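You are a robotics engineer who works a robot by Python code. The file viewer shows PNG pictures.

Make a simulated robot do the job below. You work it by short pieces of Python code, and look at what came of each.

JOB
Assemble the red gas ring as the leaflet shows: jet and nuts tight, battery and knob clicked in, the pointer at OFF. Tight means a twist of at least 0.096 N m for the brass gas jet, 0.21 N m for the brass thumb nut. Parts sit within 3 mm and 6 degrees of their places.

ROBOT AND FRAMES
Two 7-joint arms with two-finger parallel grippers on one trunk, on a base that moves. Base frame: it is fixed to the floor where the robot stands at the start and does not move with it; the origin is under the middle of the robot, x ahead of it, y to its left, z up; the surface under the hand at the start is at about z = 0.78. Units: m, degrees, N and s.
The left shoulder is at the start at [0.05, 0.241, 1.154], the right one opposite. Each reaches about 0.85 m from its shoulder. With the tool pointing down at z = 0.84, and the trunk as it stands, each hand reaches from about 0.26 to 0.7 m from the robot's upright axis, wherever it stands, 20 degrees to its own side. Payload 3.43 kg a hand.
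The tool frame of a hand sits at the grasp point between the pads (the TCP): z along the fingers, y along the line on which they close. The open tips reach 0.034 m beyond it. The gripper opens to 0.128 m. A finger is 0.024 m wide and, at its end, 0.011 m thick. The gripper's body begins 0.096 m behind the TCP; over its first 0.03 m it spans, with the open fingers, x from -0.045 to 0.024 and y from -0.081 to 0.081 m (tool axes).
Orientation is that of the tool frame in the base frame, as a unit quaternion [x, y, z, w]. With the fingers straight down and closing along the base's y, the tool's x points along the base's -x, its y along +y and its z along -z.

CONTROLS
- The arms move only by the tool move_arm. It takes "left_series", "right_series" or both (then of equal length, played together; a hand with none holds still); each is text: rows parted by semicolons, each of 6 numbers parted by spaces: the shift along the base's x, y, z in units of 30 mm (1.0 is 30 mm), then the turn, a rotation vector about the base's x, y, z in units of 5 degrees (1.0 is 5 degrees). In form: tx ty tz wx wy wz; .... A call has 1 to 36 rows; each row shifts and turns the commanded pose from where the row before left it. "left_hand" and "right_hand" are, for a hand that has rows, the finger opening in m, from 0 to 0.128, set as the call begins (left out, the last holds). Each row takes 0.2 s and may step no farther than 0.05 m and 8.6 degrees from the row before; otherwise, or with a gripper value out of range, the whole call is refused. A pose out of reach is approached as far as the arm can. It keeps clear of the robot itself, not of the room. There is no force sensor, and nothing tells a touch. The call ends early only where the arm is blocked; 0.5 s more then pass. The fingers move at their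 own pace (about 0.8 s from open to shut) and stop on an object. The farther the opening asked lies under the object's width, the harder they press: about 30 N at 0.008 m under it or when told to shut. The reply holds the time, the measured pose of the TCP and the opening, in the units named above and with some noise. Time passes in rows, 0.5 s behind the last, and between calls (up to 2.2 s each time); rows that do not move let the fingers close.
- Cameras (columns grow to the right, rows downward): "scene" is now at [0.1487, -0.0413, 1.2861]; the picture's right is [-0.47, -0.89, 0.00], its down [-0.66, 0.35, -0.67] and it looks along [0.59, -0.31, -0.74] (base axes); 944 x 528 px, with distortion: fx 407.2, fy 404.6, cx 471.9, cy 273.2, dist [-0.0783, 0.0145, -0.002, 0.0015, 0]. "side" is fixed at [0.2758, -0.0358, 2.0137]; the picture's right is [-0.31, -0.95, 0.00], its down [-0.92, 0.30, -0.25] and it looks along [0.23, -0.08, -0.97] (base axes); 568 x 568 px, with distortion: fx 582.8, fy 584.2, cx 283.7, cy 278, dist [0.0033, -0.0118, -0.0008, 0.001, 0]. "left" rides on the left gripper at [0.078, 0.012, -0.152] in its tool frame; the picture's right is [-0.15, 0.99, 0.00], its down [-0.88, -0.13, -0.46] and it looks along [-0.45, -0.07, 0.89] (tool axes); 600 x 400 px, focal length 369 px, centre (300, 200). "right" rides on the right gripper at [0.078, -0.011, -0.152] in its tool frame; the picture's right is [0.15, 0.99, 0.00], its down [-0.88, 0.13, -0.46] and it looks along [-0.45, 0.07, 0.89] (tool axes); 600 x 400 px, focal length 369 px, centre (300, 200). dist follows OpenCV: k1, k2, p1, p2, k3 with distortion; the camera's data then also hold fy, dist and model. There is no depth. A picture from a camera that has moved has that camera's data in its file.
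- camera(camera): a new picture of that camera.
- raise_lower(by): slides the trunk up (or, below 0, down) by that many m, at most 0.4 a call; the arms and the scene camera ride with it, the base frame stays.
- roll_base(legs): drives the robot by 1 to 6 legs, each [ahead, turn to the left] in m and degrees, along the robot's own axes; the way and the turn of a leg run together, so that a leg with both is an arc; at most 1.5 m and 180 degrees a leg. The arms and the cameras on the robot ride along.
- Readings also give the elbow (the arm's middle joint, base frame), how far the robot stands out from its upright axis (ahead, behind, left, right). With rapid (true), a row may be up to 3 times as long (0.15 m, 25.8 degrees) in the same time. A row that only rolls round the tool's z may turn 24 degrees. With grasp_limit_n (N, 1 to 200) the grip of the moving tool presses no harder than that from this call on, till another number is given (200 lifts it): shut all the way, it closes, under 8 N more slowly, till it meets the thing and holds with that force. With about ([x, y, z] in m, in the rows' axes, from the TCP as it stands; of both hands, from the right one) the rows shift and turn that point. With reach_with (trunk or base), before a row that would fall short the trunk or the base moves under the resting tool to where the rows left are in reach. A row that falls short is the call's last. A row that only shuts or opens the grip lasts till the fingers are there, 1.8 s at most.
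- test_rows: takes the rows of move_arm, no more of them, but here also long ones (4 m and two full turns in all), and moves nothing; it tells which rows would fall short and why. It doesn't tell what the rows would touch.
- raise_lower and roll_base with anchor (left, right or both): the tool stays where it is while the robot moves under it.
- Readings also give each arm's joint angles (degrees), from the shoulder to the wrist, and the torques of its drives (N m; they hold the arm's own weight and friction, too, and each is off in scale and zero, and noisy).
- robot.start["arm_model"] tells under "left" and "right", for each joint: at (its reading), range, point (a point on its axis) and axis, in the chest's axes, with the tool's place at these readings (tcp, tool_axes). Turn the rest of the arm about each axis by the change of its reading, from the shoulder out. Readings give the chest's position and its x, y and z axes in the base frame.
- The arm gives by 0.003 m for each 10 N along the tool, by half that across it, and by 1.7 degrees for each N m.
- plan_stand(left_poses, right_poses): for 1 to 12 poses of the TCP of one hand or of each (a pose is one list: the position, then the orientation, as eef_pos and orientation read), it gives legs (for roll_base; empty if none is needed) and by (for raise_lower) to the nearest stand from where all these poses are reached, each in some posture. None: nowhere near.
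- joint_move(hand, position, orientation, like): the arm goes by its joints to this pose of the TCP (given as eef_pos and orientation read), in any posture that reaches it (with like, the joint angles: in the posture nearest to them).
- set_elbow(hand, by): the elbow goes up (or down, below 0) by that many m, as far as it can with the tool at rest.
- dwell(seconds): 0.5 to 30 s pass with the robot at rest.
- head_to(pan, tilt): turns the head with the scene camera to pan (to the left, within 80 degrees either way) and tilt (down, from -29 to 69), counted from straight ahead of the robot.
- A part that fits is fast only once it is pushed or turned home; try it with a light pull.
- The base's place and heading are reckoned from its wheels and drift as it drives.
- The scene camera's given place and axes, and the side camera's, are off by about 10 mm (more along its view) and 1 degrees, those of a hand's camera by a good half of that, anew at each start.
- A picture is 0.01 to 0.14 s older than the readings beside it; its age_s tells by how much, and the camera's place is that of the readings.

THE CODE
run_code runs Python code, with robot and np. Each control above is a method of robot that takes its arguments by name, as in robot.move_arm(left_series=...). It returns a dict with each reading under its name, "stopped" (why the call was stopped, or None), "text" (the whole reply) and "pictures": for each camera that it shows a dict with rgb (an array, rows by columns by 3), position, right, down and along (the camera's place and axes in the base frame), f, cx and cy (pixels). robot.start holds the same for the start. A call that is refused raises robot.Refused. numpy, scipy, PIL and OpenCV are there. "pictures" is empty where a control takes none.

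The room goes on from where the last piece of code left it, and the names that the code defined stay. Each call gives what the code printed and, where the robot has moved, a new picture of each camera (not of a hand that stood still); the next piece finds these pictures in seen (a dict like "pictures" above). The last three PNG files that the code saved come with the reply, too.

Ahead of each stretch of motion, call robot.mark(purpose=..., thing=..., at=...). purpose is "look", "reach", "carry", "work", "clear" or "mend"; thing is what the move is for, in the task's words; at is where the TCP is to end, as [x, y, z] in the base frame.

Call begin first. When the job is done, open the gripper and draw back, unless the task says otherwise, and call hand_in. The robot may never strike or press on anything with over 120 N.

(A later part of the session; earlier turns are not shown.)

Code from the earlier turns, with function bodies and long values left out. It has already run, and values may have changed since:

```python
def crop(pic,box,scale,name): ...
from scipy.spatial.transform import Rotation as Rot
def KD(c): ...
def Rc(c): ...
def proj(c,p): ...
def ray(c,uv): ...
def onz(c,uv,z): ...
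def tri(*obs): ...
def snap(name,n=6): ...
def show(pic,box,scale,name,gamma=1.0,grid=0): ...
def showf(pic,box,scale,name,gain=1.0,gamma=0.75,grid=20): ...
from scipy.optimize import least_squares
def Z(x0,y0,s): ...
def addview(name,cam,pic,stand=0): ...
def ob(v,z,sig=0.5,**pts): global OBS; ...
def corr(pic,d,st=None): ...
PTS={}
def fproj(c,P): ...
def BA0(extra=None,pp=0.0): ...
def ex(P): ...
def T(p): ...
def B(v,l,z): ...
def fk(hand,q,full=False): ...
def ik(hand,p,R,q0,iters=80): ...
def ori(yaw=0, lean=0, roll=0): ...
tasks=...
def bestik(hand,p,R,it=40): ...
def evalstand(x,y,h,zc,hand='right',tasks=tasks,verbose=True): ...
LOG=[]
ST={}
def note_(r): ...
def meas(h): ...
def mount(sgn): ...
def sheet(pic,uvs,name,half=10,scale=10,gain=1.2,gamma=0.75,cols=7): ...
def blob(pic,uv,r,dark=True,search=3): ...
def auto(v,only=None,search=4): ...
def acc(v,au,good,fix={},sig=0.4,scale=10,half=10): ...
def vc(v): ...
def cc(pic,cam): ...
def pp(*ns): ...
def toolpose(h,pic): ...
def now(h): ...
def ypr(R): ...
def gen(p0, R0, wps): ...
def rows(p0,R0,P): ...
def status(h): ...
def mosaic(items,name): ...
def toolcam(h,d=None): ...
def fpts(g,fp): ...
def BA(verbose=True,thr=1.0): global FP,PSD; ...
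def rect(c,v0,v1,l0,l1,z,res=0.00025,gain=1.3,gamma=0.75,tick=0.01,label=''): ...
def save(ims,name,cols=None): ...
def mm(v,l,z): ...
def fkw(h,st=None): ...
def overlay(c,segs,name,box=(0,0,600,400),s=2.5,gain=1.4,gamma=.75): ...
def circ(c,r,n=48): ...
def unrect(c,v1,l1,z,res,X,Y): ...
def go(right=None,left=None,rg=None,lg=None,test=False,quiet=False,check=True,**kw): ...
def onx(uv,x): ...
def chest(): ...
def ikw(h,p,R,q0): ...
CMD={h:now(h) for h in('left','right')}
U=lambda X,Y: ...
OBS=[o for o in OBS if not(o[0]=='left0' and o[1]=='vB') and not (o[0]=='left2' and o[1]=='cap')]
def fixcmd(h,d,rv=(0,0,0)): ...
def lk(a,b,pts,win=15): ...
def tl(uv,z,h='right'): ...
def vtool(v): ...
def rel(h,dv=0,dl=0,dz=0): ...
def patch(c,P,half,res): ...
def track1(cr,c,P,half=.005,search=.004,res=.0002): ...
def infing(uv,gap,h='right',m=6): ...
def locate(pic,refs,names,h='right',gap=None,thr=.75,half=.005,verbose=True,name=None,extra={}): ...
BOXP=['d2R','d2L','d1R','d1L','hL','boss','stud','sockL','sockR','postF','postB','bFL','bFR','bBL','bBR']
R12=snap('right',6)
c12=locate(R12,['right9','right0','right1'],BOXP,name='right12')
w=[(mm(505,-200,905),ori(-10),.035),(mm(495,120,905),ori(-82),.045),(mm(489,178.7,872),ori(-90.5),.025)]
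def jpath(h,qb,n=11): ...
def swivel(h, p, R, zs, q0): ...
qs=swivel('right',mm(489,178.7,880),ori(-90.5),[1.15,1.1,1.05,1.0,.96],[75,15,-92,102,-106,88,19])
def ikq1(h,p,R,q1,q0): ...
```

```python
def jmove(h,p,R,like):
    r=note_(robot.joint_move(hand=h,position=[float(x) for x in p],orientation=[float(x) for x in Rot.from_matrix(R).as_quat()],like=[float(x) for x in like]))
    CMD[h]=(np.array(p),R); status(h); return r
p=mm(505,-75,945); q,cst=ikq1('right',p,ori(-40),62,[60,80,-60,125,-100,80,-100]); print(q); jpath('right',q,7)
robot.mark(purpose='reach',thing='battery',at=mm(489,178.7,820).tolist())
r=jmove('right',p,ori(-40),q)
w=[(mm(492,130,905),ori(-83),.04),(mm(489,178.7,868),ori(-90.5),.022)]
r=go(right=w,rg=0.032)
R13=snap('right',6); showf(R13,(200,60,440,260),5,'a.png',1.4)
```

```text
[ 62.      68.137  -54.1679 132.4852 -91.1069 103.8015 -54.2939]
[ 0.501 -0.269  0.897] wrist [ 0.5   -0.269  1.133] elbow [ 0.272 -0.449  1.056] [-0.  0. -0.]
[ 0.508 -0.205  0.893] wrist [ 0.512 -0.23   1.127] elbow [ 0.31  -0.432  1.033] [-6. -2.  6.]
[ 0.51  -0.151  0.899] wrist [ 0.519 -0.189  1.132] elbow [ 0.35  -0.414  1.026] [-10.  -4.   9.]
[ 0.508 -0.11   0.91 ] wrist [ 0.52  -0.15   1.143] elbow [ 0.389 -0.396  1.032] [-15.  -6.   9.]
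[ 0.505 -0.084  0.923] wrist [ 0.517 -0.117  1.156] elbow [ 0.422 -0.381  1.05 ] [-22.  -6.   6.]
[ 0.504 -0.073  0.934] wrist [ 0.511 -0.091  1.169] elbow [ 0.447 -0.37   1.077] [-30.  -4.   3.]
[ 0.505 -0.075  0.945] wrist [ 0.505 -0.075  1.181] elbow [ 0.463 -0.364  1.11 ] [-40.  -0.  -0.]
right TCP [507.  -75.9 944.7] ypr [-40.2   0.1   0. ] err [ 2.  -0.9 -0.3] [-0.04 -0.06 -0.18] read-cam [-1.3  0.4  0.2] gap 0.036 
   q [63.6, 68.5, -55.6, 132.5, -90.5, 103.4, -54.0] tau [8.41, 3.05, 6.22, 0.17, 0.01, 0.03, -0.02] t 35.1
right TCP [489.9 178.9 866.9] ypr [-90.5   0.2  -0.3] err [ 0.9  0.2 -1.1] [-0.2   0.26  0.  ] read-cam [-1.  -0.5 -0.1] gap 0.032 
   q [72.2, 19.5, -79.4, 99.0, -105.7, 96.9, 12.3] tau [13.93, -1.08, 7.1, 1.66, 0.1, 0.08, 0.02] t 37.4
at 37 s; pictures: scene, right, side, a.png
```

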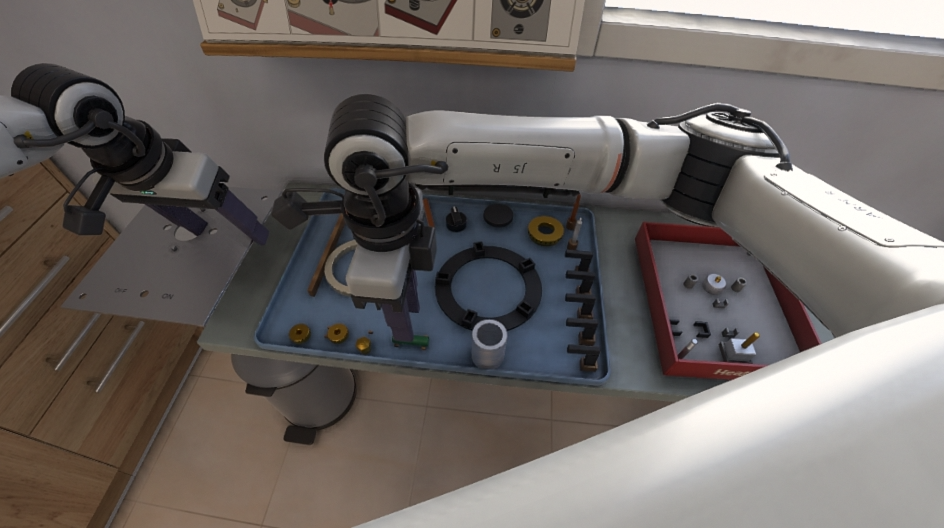

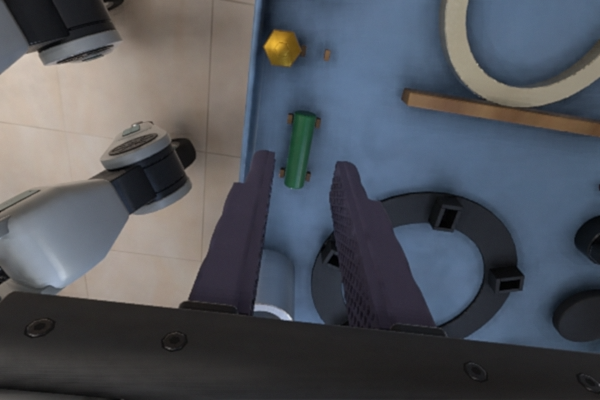

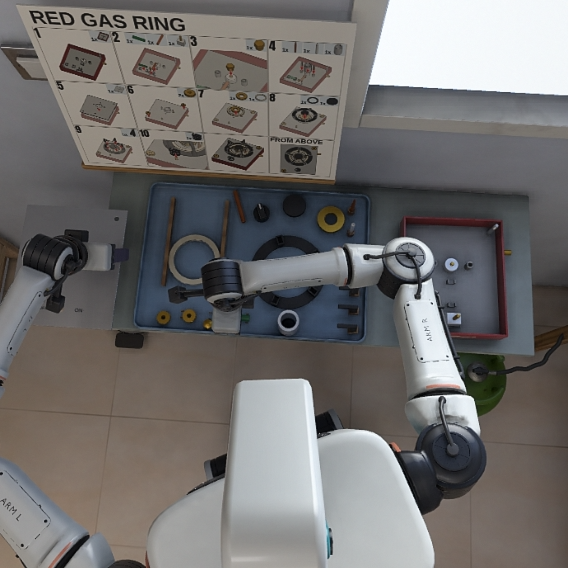

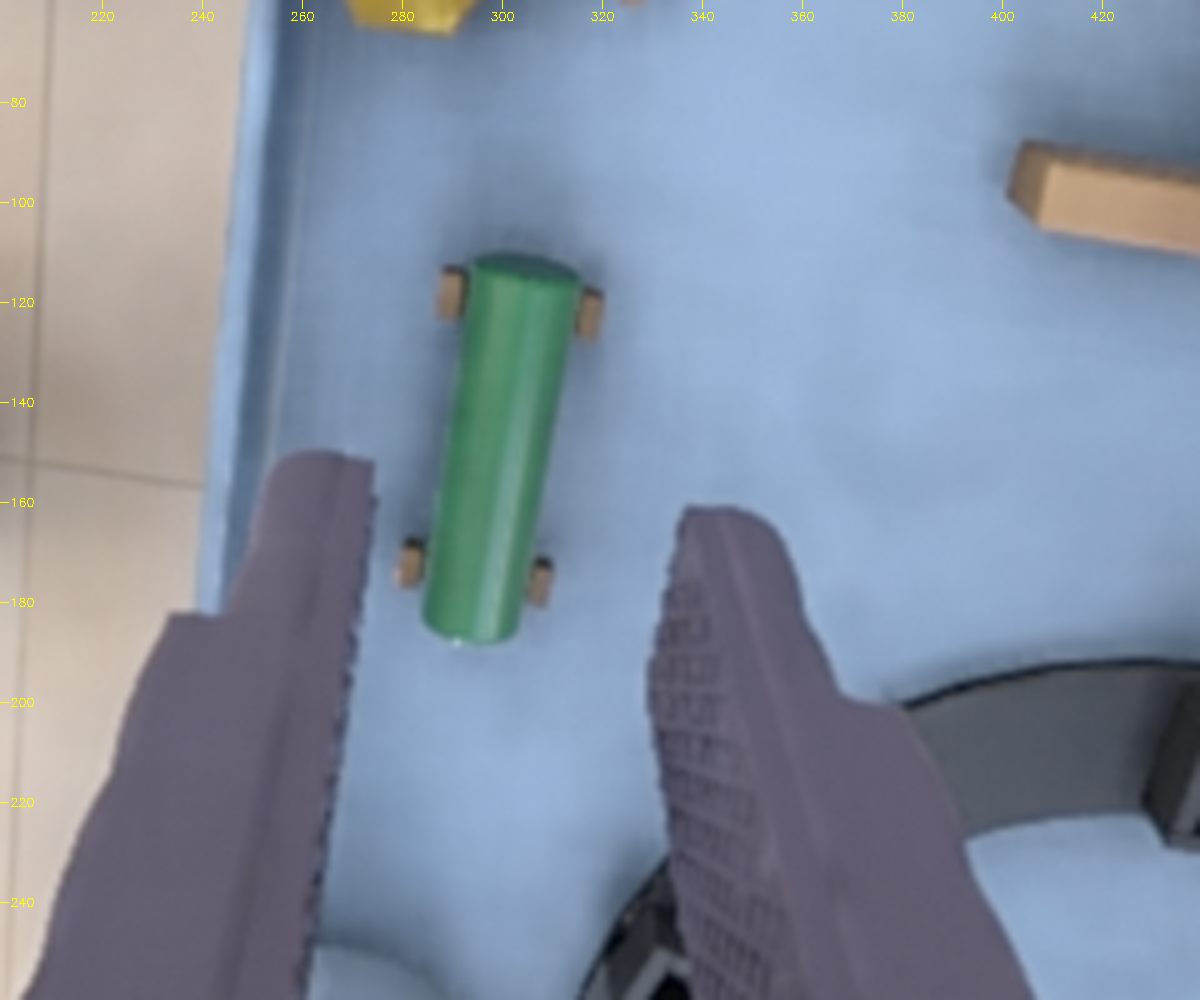

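```python
TRAYP=['s1','s2','s3','s4','s5','nut1','nut2','cap','burn','ign']
c13=locate(R13,['right5','left3','left1','right1'],TRAYP,half=.008,name='right13')
save([rect(c,.465,.515,.14,.26,.790,res=.0002,label=n) for n,c in[('r13',c13),('r6',vc('right6')),('left1',vc('left1')),('left0',vc('left0')),('scene1',vc('scene1')),('side6',vc('side6'))]],'a.png',2)
save([rect(c,.515,.56,-.25,-.17,.801,res=.000125,label=n) for n,c in[('r0',vc('right0')),('r1',vc('right1')),('r12',c12),('side6',vc('side6'))]],'b.png',2)
```

```text
located [490.5 179.8 867.3] [-90.4    0.19  -0.23] vs cmd [ 1.5  1.1 -0.7] {'s1': [-0.4, 0.3], 's5': [-0.1, 0.1], 'cap': [1.8, -0.8]}
at 37 s; pictures: a.png, b.png
```

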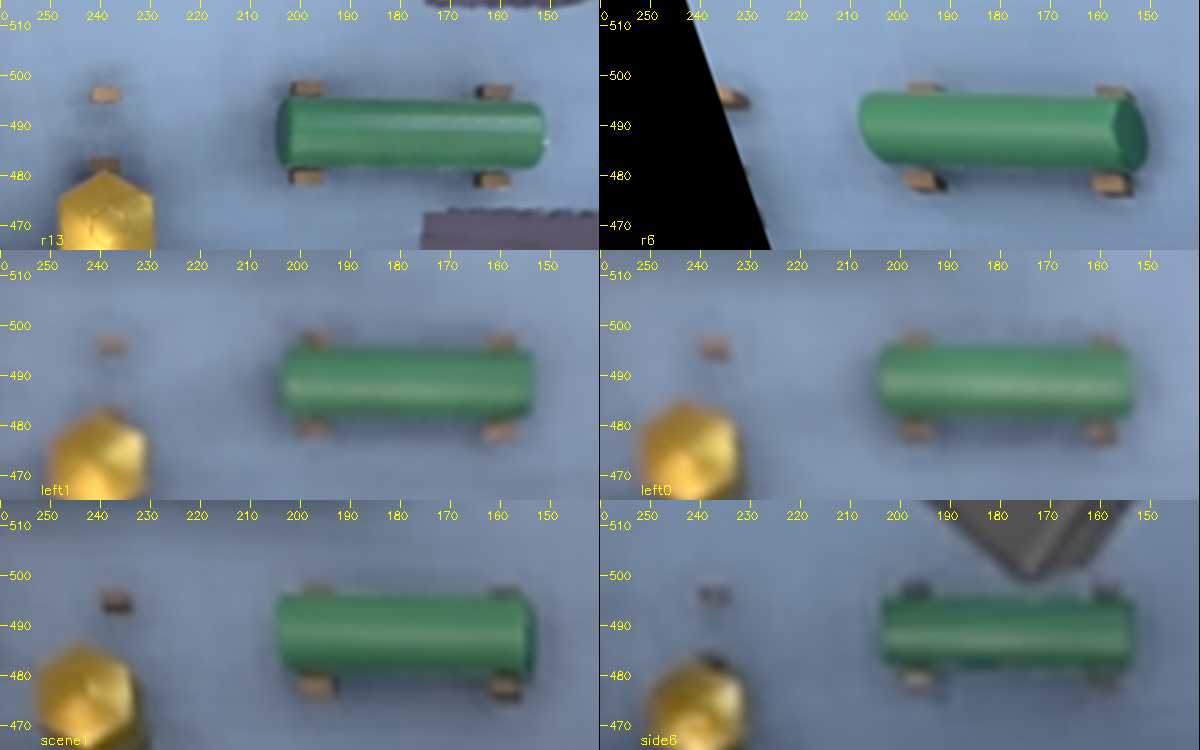

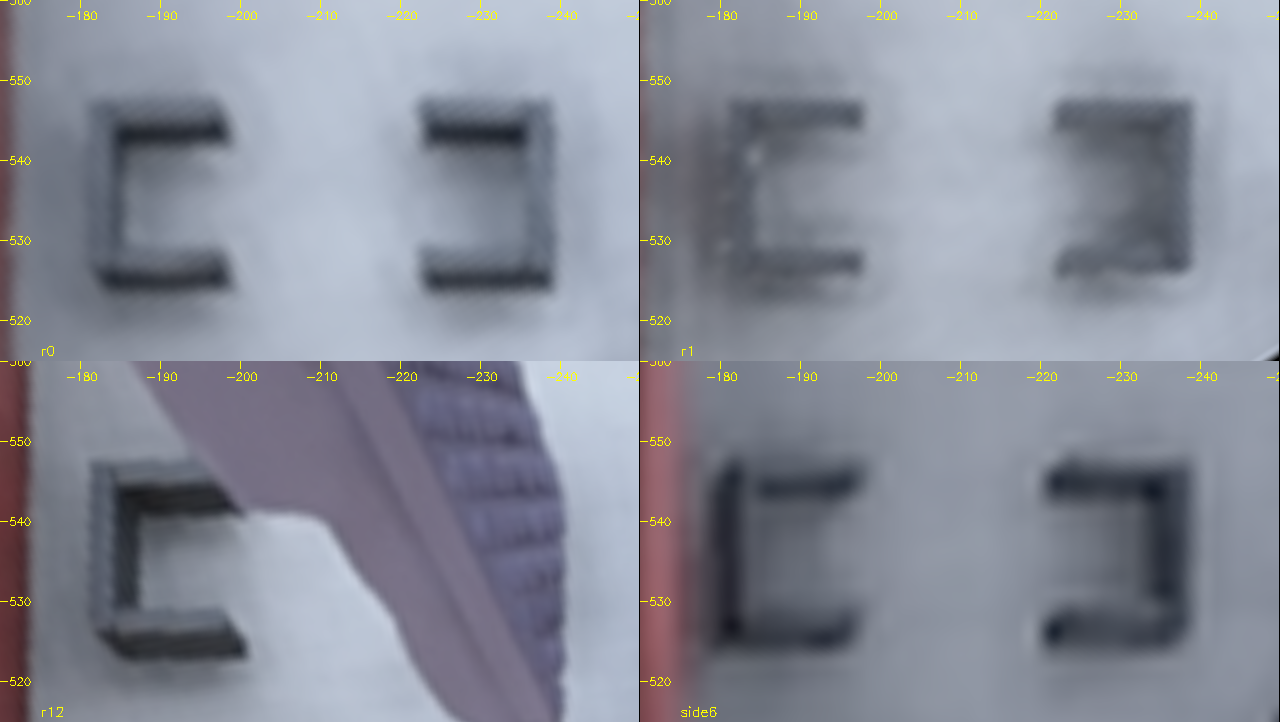

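```python
OBS=[o for o in OBS if not(o[0]=='right13' and o[1]=='cap')]
Rb=ori(-91,-28); cor=np.array([-.0117,0,.034])
pb=mm(488.6,175.3,786.8)-Rb@cor; print(T(pb))
r=go(right=[(pb+mm(0,0,18),Rb,.015,7),(pb,Rb,.007)],rg=0.028)
R14=snap('right',6); c14=locate(R14,['right13','right5','left3'],['s1','s2','s3','s4','s5','nut1','nut2'],half=.008)
save([rect(c14,.46,.52,.13,.26,.791,res=.0001)],'a.png')
```

```text
[0.4885 0.1697 0.8223]
right TCP [488.4 168.8 821.5] ypr [-90.9 -27.7   0.1] err [-0.1 -0.9 -0.8] [-0.28 -0.05  0.05] read-cam [-1.1  1.2  1.1] gap 0.0282 
   q [55.6, 40.1, -75.8, 116.3, -121.1, 65.7, 8.5] tau [11.52, 0.36, 6.26, 3.29, -0.13, -0.39, 0.09] t 39.3
located [489.3 170.  821.8] [-90.9  -27.74   0.08] vs cmd [ 0.8  0.3 -0.5] {'s5': [0.1, -0.1]}
at 39 s; pictures: scene, right, side, a.png
```

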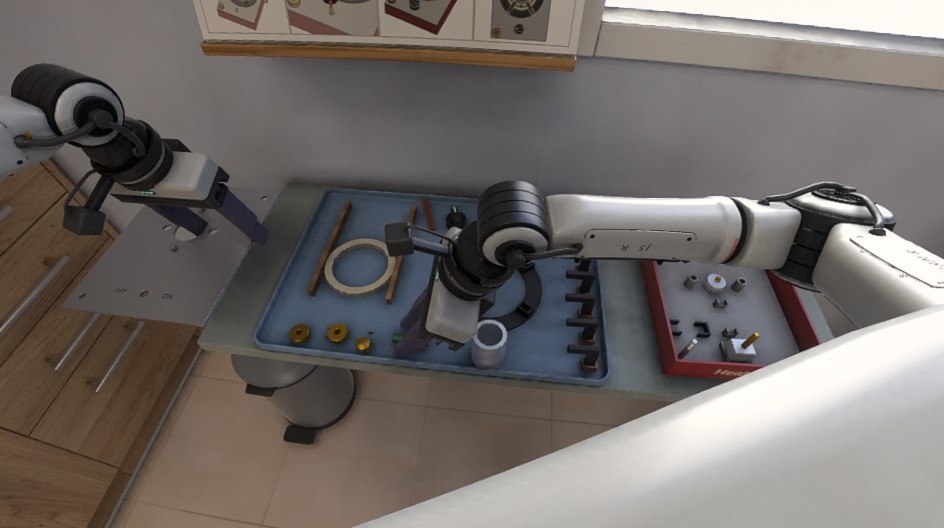

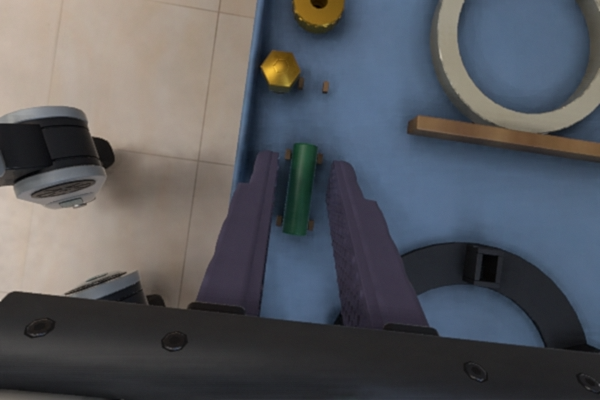

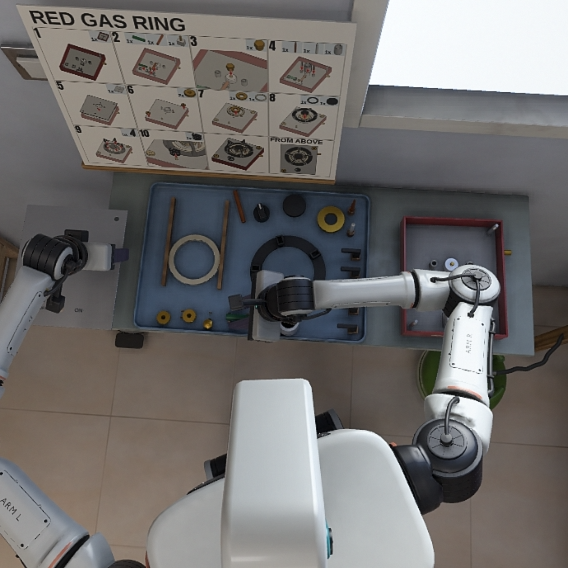

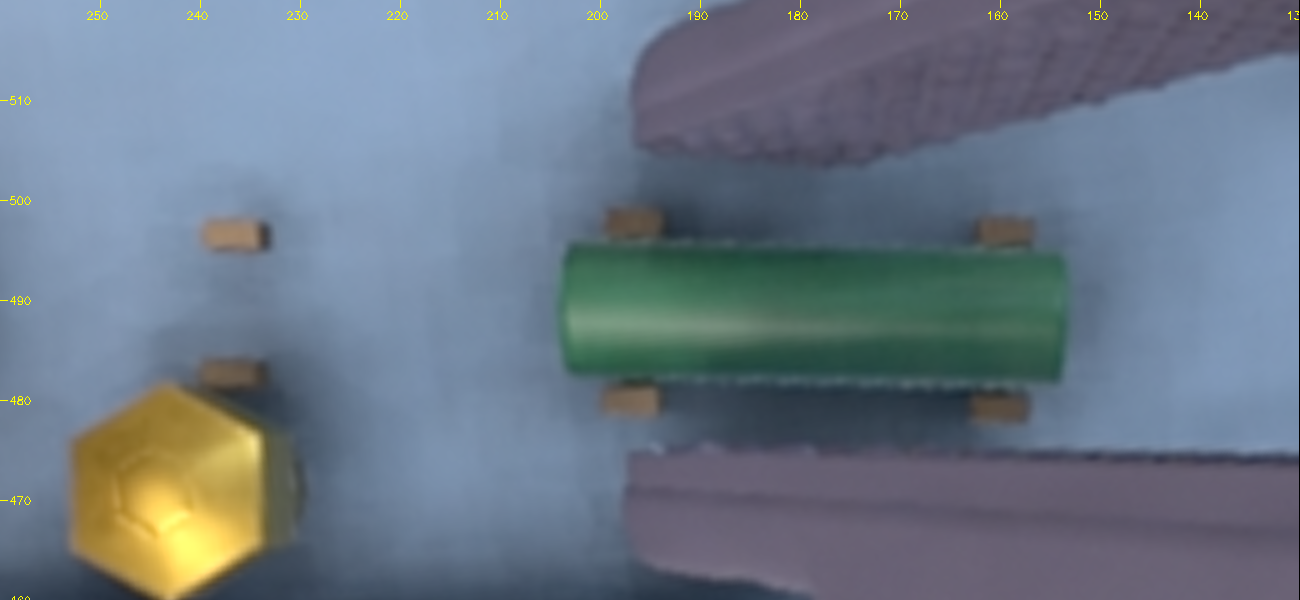

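```python
r=go(right=[('wait',1)],rg=0.0)
R15=snap('right',4)
robot.mark(purpose='carry',thing='battery',at=mm(536.8,-218.6,829).tolist())
Rb2=ori(-90,-28); ph=mm(536.8,-213,794.5)-Rb2@cor
w=[(pb+mm(0,0,15),None,.008),(pb+mm(10,-5,70),None,.028),(mm(515,110,905),None,.035),(mm(536.8,-170,905),Rb2,.047),(ph+mm(0,0,55),None,.028),(ph+mm(0,0,20),None,.014)]
go(right=w,test=True)
r=go(right=w)
R16=snap('right',6); c16=locate(R16,['right12','right9','right0','right1'],BOXP)
mosaic([(R15,(250,120,360,260),6,1.5),(R16,(250,120,360,260),6,1.5)],'a.png')
```

```text
right TCP [488.6 169.  821.2] ypr [-90.9 -27.7   0. ] err [ 0.1 -0.7 -1.1] [-0.31 -0.03  0.05] read-cam [-1.2  1.1  1.1] gap 0.0127 
   q [55.6, 40.1, -75.8, 116.2, -121.1, 65.7, 8.5] tau [11.62, 0.63, 6.59, 2.89, -0.01, -0.48, 0.04] t 40.1
18 rows every row is in reach
right TCP [ 538.4 -219.9  850.3] ypr [-90.2 -27.7  -0.2] err [ 1.6 -1.3  0.2] [-0.3   0.21 -0.12] read-cam [-1.2  1.7 -1.1] gap 0.0127 
   q [52.9, 107.7, -82.0, 115.4, -60.8, 48.6, -74.6] tau [3.06, 6.43, 6.3, 0.58, 0.33, -0.12, 0.08] t 44.1
located [ 538.6 -219.4  849.8] [-90.18 -27.7   -0.25] vs cmd [ 1.8 -0.8 -0.2] {'hL': [-0.9, 2.3], 'boss': [1.8, -1.2], 'stud': [-0.3, 0.7], 'sockL': [0.0, -0.4], 'postF': [0.4, 0.1], 'bFL': [-0.2, -0.2]}
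at 44 s; pictures: scene, right, side, a.png
```

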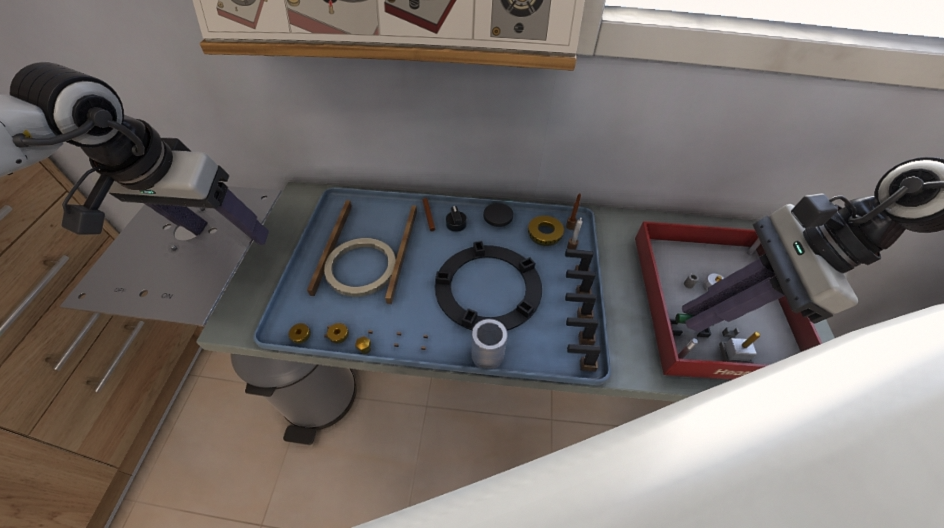

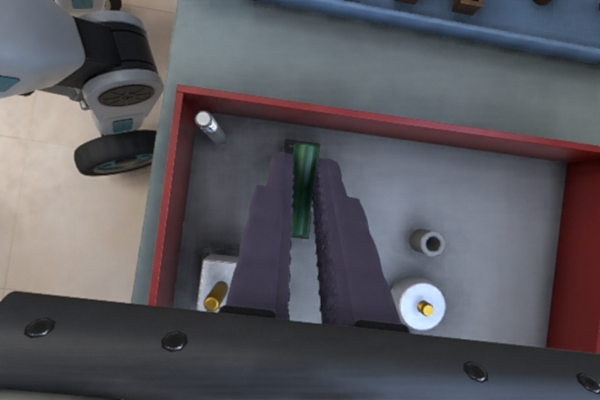

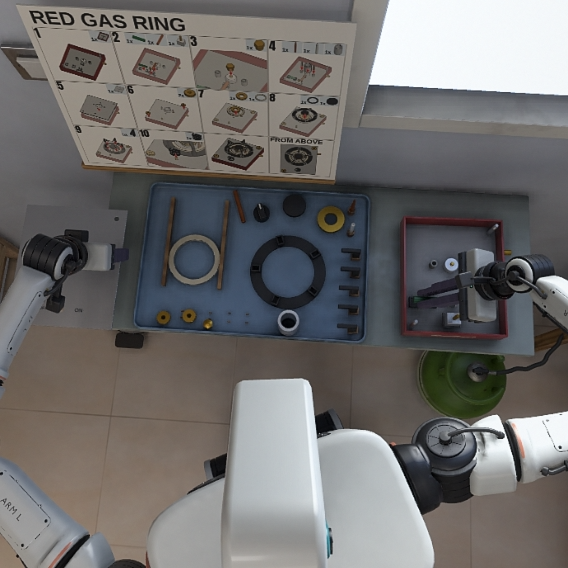

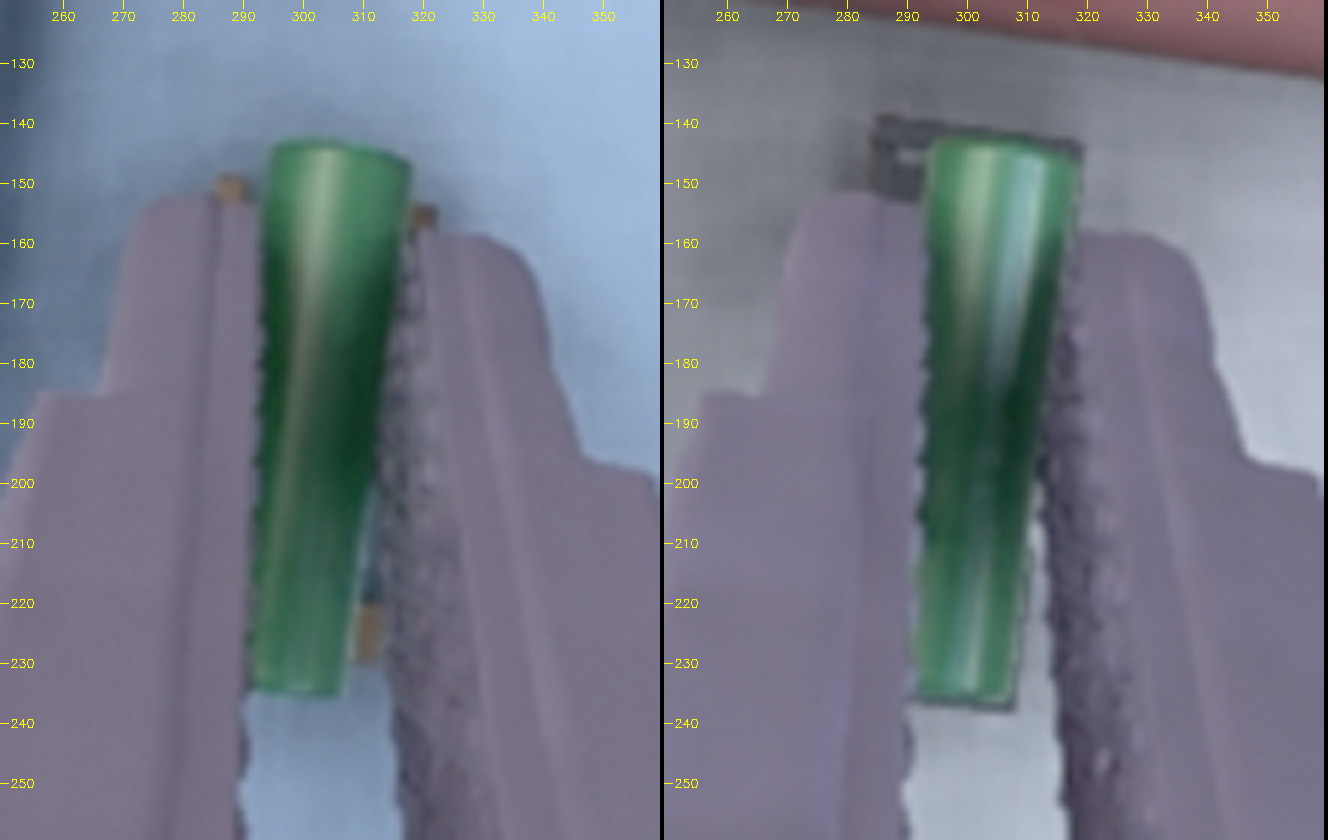

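```python
addview('right16','right',R16,1)
mosaic([(R16,(385,220,455,335),8,1.1),(R16,(165,75,235,150),8,1.3)],'a.png')
showf(R16,(190,245,250,315),10,'b.png',1.1,.7,10)
```

```text
at 44 s; pictures: a.png, b.png
```

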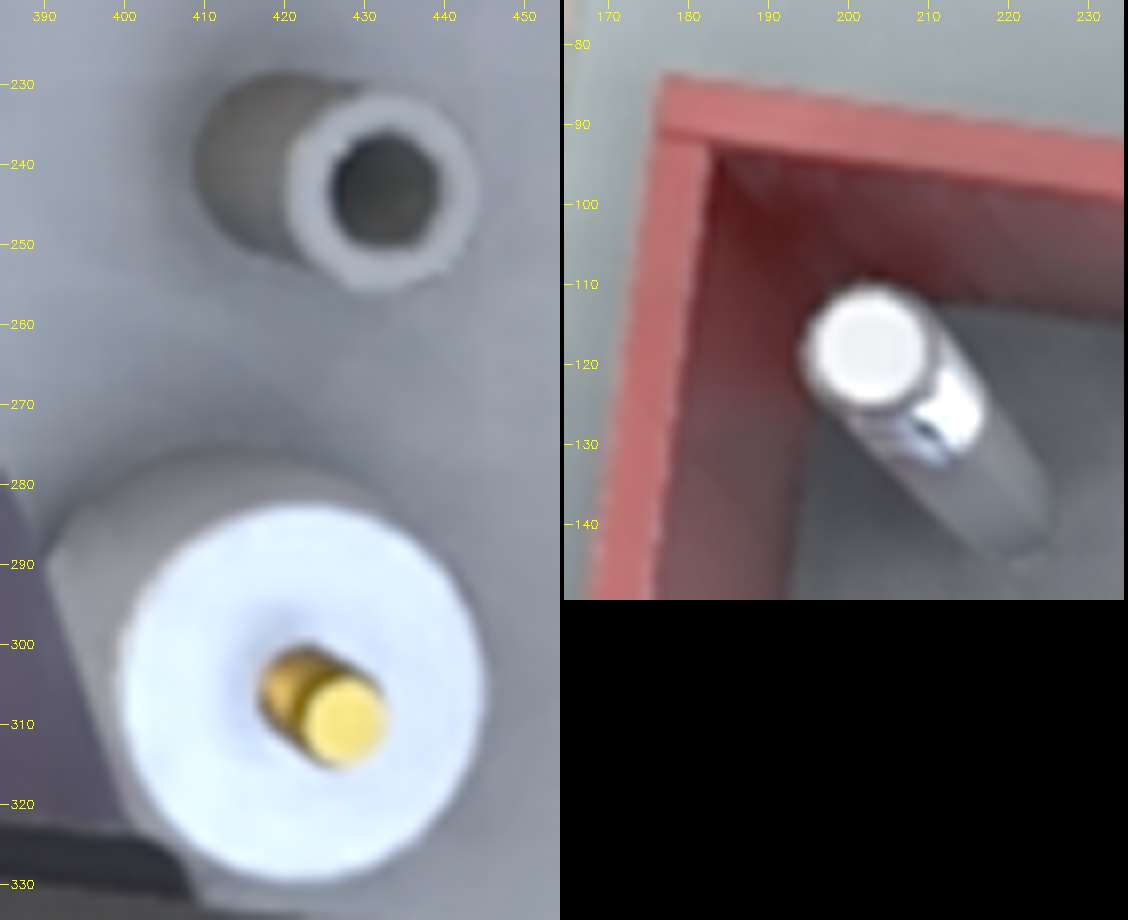

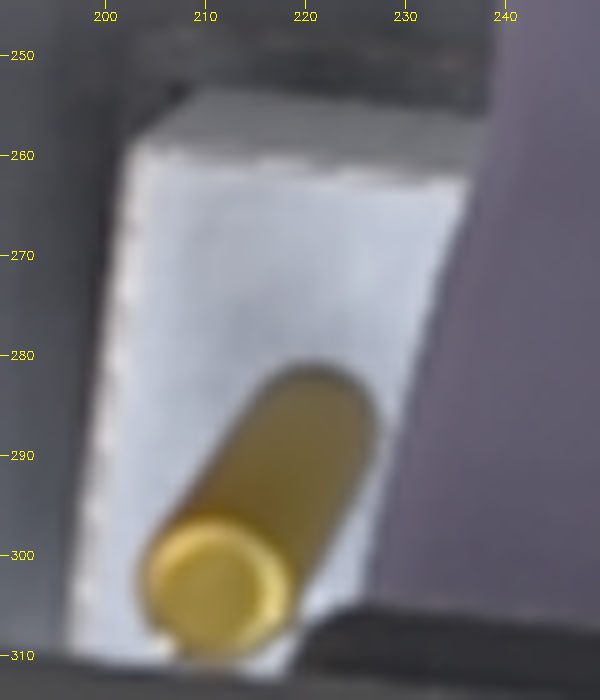

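```python
ob('right16',Z(385,220,8),0.4,sockL=(385,191),boss=(302,692),stud=(345,721))
ob('right16',Z(165,75,8),0.4,postF=(868-564,347),bFL=(662-564,74))
ob('right16',Z(190,245,10),0.5,spin=(209,592))
ob('right16',None,0.5,hL=(319.2,143.3))
ob('right12',Z(200,70,5),0.4,spin=(513,483),sockL=(631,1083),boss=(403,1039),stud=(402,1072),postF=(1252,453),hL=(1038,713),d1L=(525,570),d1R=(429,561))
BA(); pp('hL','spin','boss','stud','sockL','sockR','postF','postB','d1L','d1R','d2L','d2R','bFL')
c16=vc('right16'); p16,Rt16=vtool('right16'); print(T(p16)*1000,ypr(Rt16))
zb=(p16+Rt16@cor)[2]+.0046; print(zb)
save([rect(c16,.515,.56,-.245,-.175,z,res=.0001,gain=1.6,label='%.4f'%z) for z in(PTS['hL'][2],zb)],'a.png',1)
```

```text
cost 61.7 591 stand [-0.0005  0.0008 -0.0016] FP [0.0117 0.0338 0.0007 0.0003]
scene [-2.7  9.2 -9.7] [ 0.18 -0.43  0.69] +- [1.2 1.6 1.2] [0.14 0.11 0.08]
side [ 1.5 -1.1  8.7] [ 0.06 -0.14 -0.97] +- [4.3 5.2 2.2] [0.25 0.21 0.13]
left [-2. -1. -4.] [ 0.05 -0.75  0.12] +- [0.6 0.7 1. ] [0.14 0.15 0.07]
right [-2.3 -2.3 -2.2] [ 0.15 -0.24 -0.08] +- [0.4 0.6 1. ] [0.12 0.1  0.08]
  fing right 0.128 [ 0.5  0.2  0.  -0.4 -0.3  0.2 -0.4  0.1]
  fing left 0.128 [ 0.1  0.4 -0.1 -0.1  0.4 -0.2 -0.1  0. ]
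  fing left 0.11 [-0.3 -0.1 -0.  -0.1  0.  -0.4  0.   0.6]
hL [ 546.9 -181.7  802. ] [0.6 0.4 1.4]
spin [ 501.8 -270.   850.4] [0.5 0.5 1.3]
boss [ 620.1 -270.5  806.8] [0.7 0.6 1.4]
stud [ 620.  -270.3  814.9] [0.7 0.6 1.5]
sockL [ 619.7 -232.4  811.6] [0.6 0.5 1.2]
sockR [ 619.6 -308.5  812.1] [0.7 0.9 1.7]
postF [ 486.8 -185.5  847.6] [0.5 0.4 1.1]
postB [ 697.5 -355.7  847.3] [0.8 1.  1.4]
d1L [ 534.5 -263.3  802.9] [0.7 0.6 1.7]
d1R [ 534.7 -277.2  803.5] [2.1 0.9 5.1]
d2L [ 583.9 -263.3  805.7] [0.7 0.5 1.5]
d2R [ 584.4 -277.4  804.8] [0.7 0.6 1.5]
bFL [ 467.1 -165.7  827.3] [0.5 0.5 1.2]
[ 538.5706 -219.7644  849.4194] [-90.2064 -27.7221  -0.2449]
0.8184797045835959
at 44 s; pictures: a.png
```

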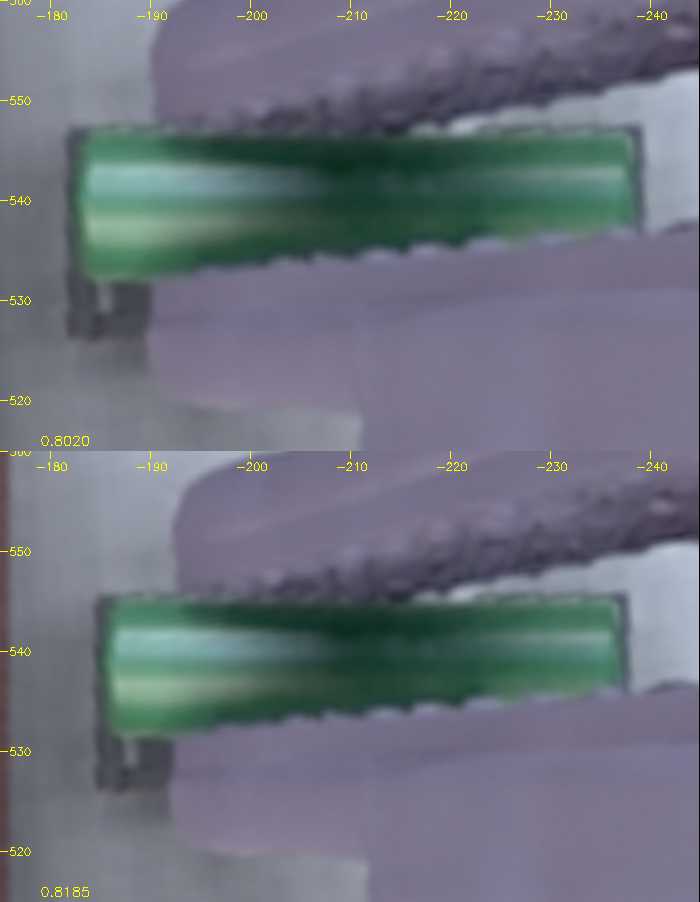

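```python
r=go(right=[(rel('right',-1.65,0.8,-9.5),None,.004),('wait',1)])
R17=snap('right',5); c17=locate(R17,['right16'],BOXP)
zb=(c17['tp']+c17['tR']@cor)[2]+.0046; print(zb)
save([rect(c17,.515,.56,-.245,-.175,z,res=.0001,gain=1.6,label='%.4f'%z) for z in(PTS['hL'][2],zb)],'a.png',1)
```

```text
right TCP [ 536.9 -218.5  839.9] ypr [-90.1 -27.8  -0.1] err [ 1.8 -0.7 -0.6] [-0.22  0.06 -0.05] read-cam [-1.7  0.2  0.4] gap 0.0127 
   q [52.2, 107.0, -83.1, 115.2, -61.2, 47.0, -75.1] tau [2.84, 6.04, 5.95, 0.11, 0.35, -0.14, 0.12] t 45.2
located [ 536.7 -218.9  840. ] [-90.12 -27.79  -0.08] vs cmd [ 1.5 -1.1 -0.5] {'hL': [0.2, -1.6], 'boss': [-0.3, -0.0], 'stud': [0.0, 0.2], 'sockL': [0.0, 0.2], 'postF': [0.2, 0.1], 'bFL': [-0.1, 0.1]}
0.8091158590106505
at 45 s; pictures: scene, right, side, a.png
```

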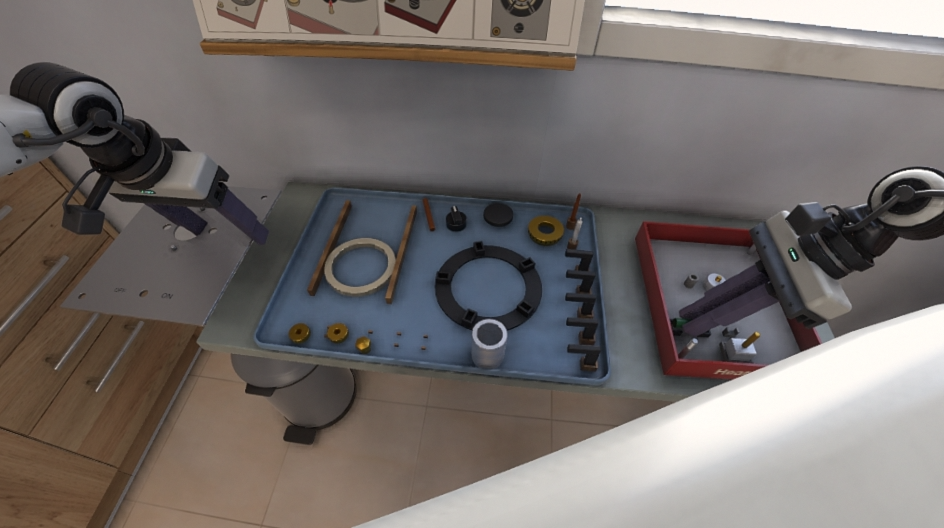

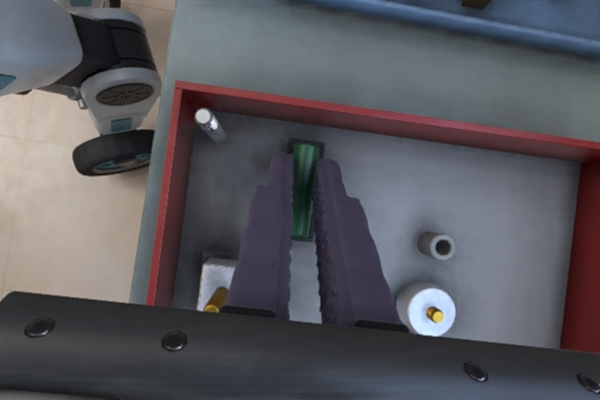

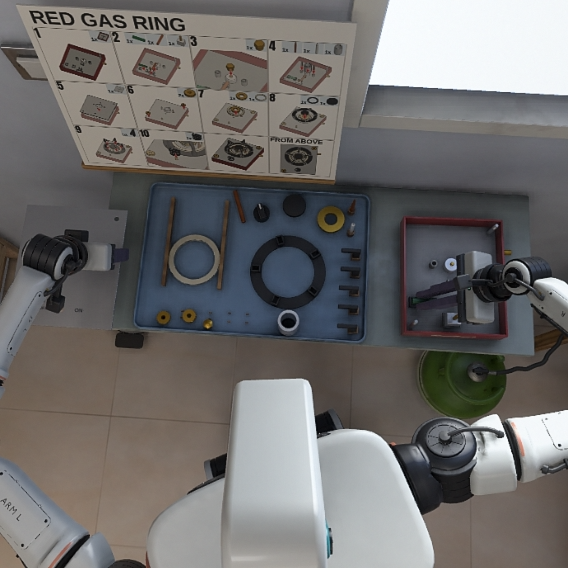

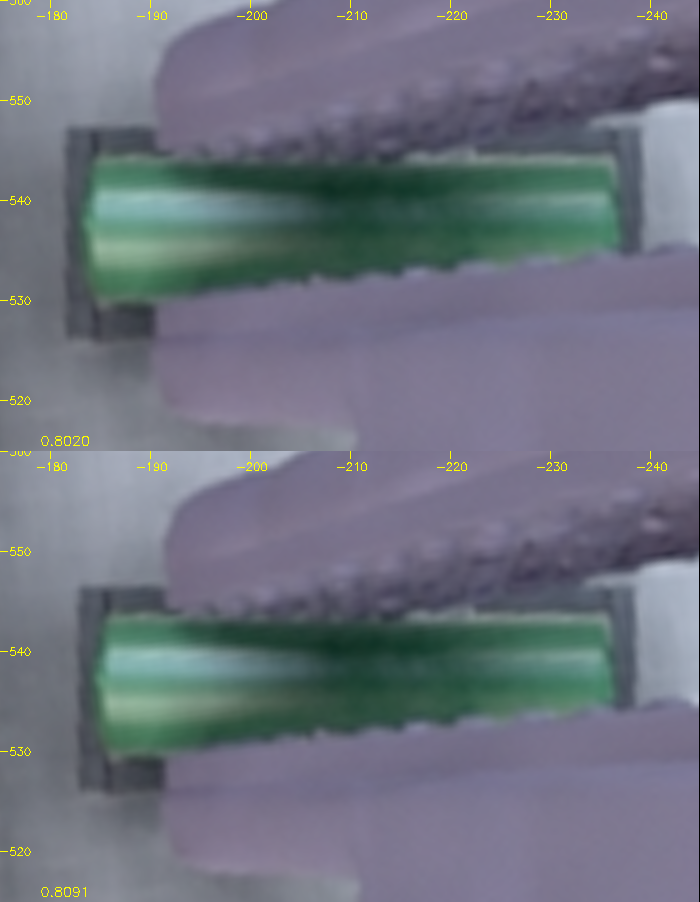

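```python
BOXP=[n for n in BOXP if n!='hL']+['spin']
robot.mark(purpose='work',thing='battery',at=rel('right',0,0,-10).tolist())
def batpix(c): return np.round(lk(R16,c,[(305,146),(300,232)],9)-np.array([(305,146),(300,232)]),1).tolist()
r=go(right=[(rel('right',0,0,-9),None,.003)])
R18=snap('right',4); c18=locate(R18,['right16'],BOXP); print((c18['tp']+c18['tR']@cor)[2]+.0046,batpix(R18))
r=go(right=[(rel('right',0,0,-4),None,.002)])
R19=snap('right',4); c19=locate(R19,['right16'],BOXP); print((c19['tp']+c19['tR']@cor)[2]+.0046,batpix(R19))
mosaic([(R18,(260,125,350,255),6,1.7),(R19,(260,125,350,255),6,1.7)],'a.png')
```

```text
right TCP [ 536.3 -219.   833.6] ypr [-90.1 -27.9   0.2] err [ 1.1 -1.2  2.1] [-0.13 -0.16 -0.19] read-cam [-1.5  0.7  0.4] gap 0.0127 
   q [51.7, 106.3, -84.0, 114.7, -61.1, 45.6, -75.9] tau [1.39, 5.33, 3.9, 0.63, 0.0, 0.3, 0.1] t 46.3
located [ 536.6 -218.8  832.8] [-90.07 -27.89   0.17] vs cmd [ 1.5 -1.   1.3] {'boss': [-0.4, -0.3], 'stud': [0.3, -0.0], 'sockL': [0.1, 0.1], 'postF': [0.2, 0.2], 'bFL': [-0.3, -0.0]}
0.801876937336019 [[0.2, 0.3], [37.9, 56.6]]
right TCP [ 537.6 -219.2  832.5] ypr [-90.2 -28.   -0. ] err [ 2.4 -1.3  5. ] [ 0.05  0.03 -0.17] read-cam [-3.3  1.1 -0.5] gap 0.0127 
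   q [51.6, 106.0, -84.2, 114.2, -60.9, 45.5, -76.2] tau [-0.21, 4.94, 2.17, 0.46, -0.39, 0.09, -0.03] t 46.9
located [ 536.9 -218.9  831.3] [-90.15 -28.06  -0.06] vs cmd [ 1.7 -1.1  3.8] {'boss': [-0.3, -0.3], 'stud': [0.2, 0.1], 'sockL': [0.0, -0.1], 'postF': [0.2, 0.0], 'bFL': [-0.3, 0.1]}
0.8004324678836651 [[0.2, 0.4], [35.5, 41.4]]
at 47 s; pictures: scene, right, side, a.png
```

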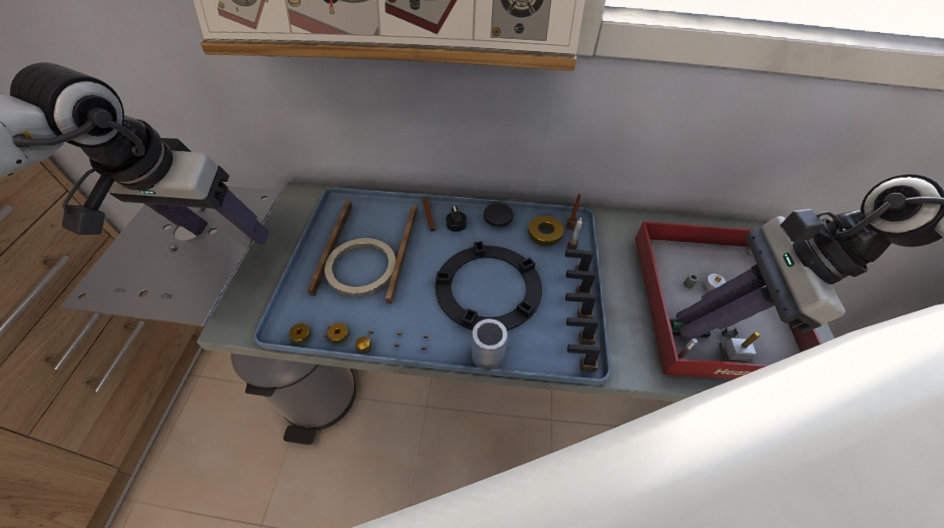

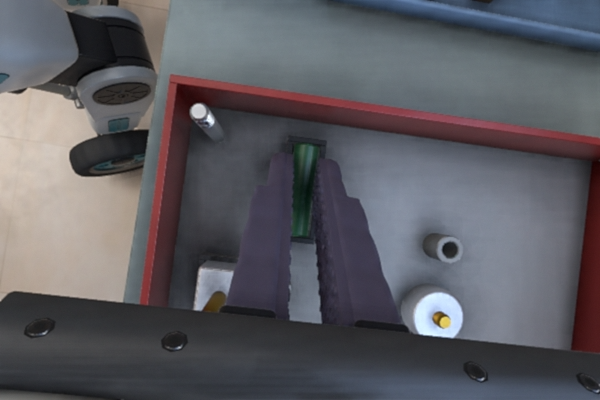

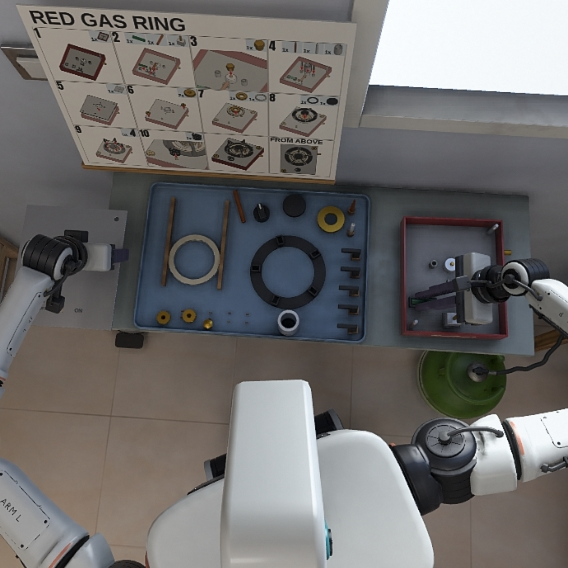

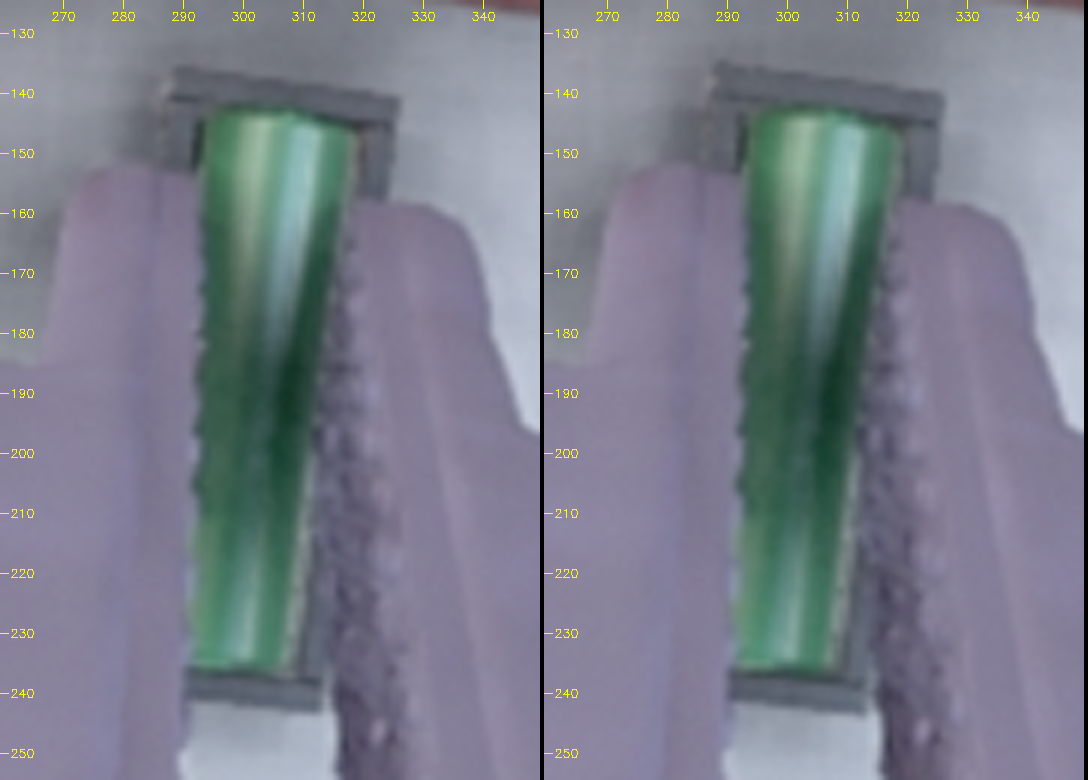

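```python
def force(r0,r1,h='right',tip=.03):
    A=np.array(r1['chest axes']).T; P,O,pts,ax=fk(h,r1[h+'_joint angles'],True); P=P+O[:,2]*tip
    J=np.cross(ax,P-pts); d=np.array(r1[h+'_joint torques'])-np.array(r0[h+'_joint torques'])
    w=np.array([1,1,1,1,2,2,2.]); F=np.linalg.lstsq(J*w[:,None],-d*w,rcond=None)[0]
    return np.round(T(A@F),1)
ref=LOG[-3]; print(force(ref,LOG[-2]),force(ref,LOG[-1]))
r=go(right=[(rel('right',0,0,-3.5),None,.002)])
R20=snap('right',4); c20=locate(R20,['right16'],BOXP); print((c20['tp']+c20['tR']@cor)[2]+.0046,force(ref,LOG[-1]))
showf(R20,(260,125,350,255),6,'a.png',1.7)
```

```text
[ 1.4 -0.5  5. ] [ 0.9 -0.9 11.2]
right TCP [ 537.  -218.3  831.3] ypr [-90.1 -28.3   0. ] err [ 1.8 -0.5  7.3] [ 0.27 -0.   -0.14] read-cam [-2.6  0.2  0.6] gap 0.0127 
   q [51.6, 106.0, -84.4, 114.0, -60.3, 45.4, -76.8] tau [-0.75, 2.9, 0.81, -0.37, -0.87, -0.02, 0.02] t 47.5
located [ 536.9 -219.   831.2] [-90.14 -28.26  -0.02] vs cmd [ 1.7 -1.2  7.1] {'boss': [-0.3, -0.2], 'stud': [0.3, 0.2], 'sockL': [-0.0, 0.0], 'postF': [0.3, -0.0], 'bFL': [-0.3, 0.1]}
0.8002714106773161 [-1.  -2.9 19.1]
at 48 s; pictures: scene, side, a.png
```

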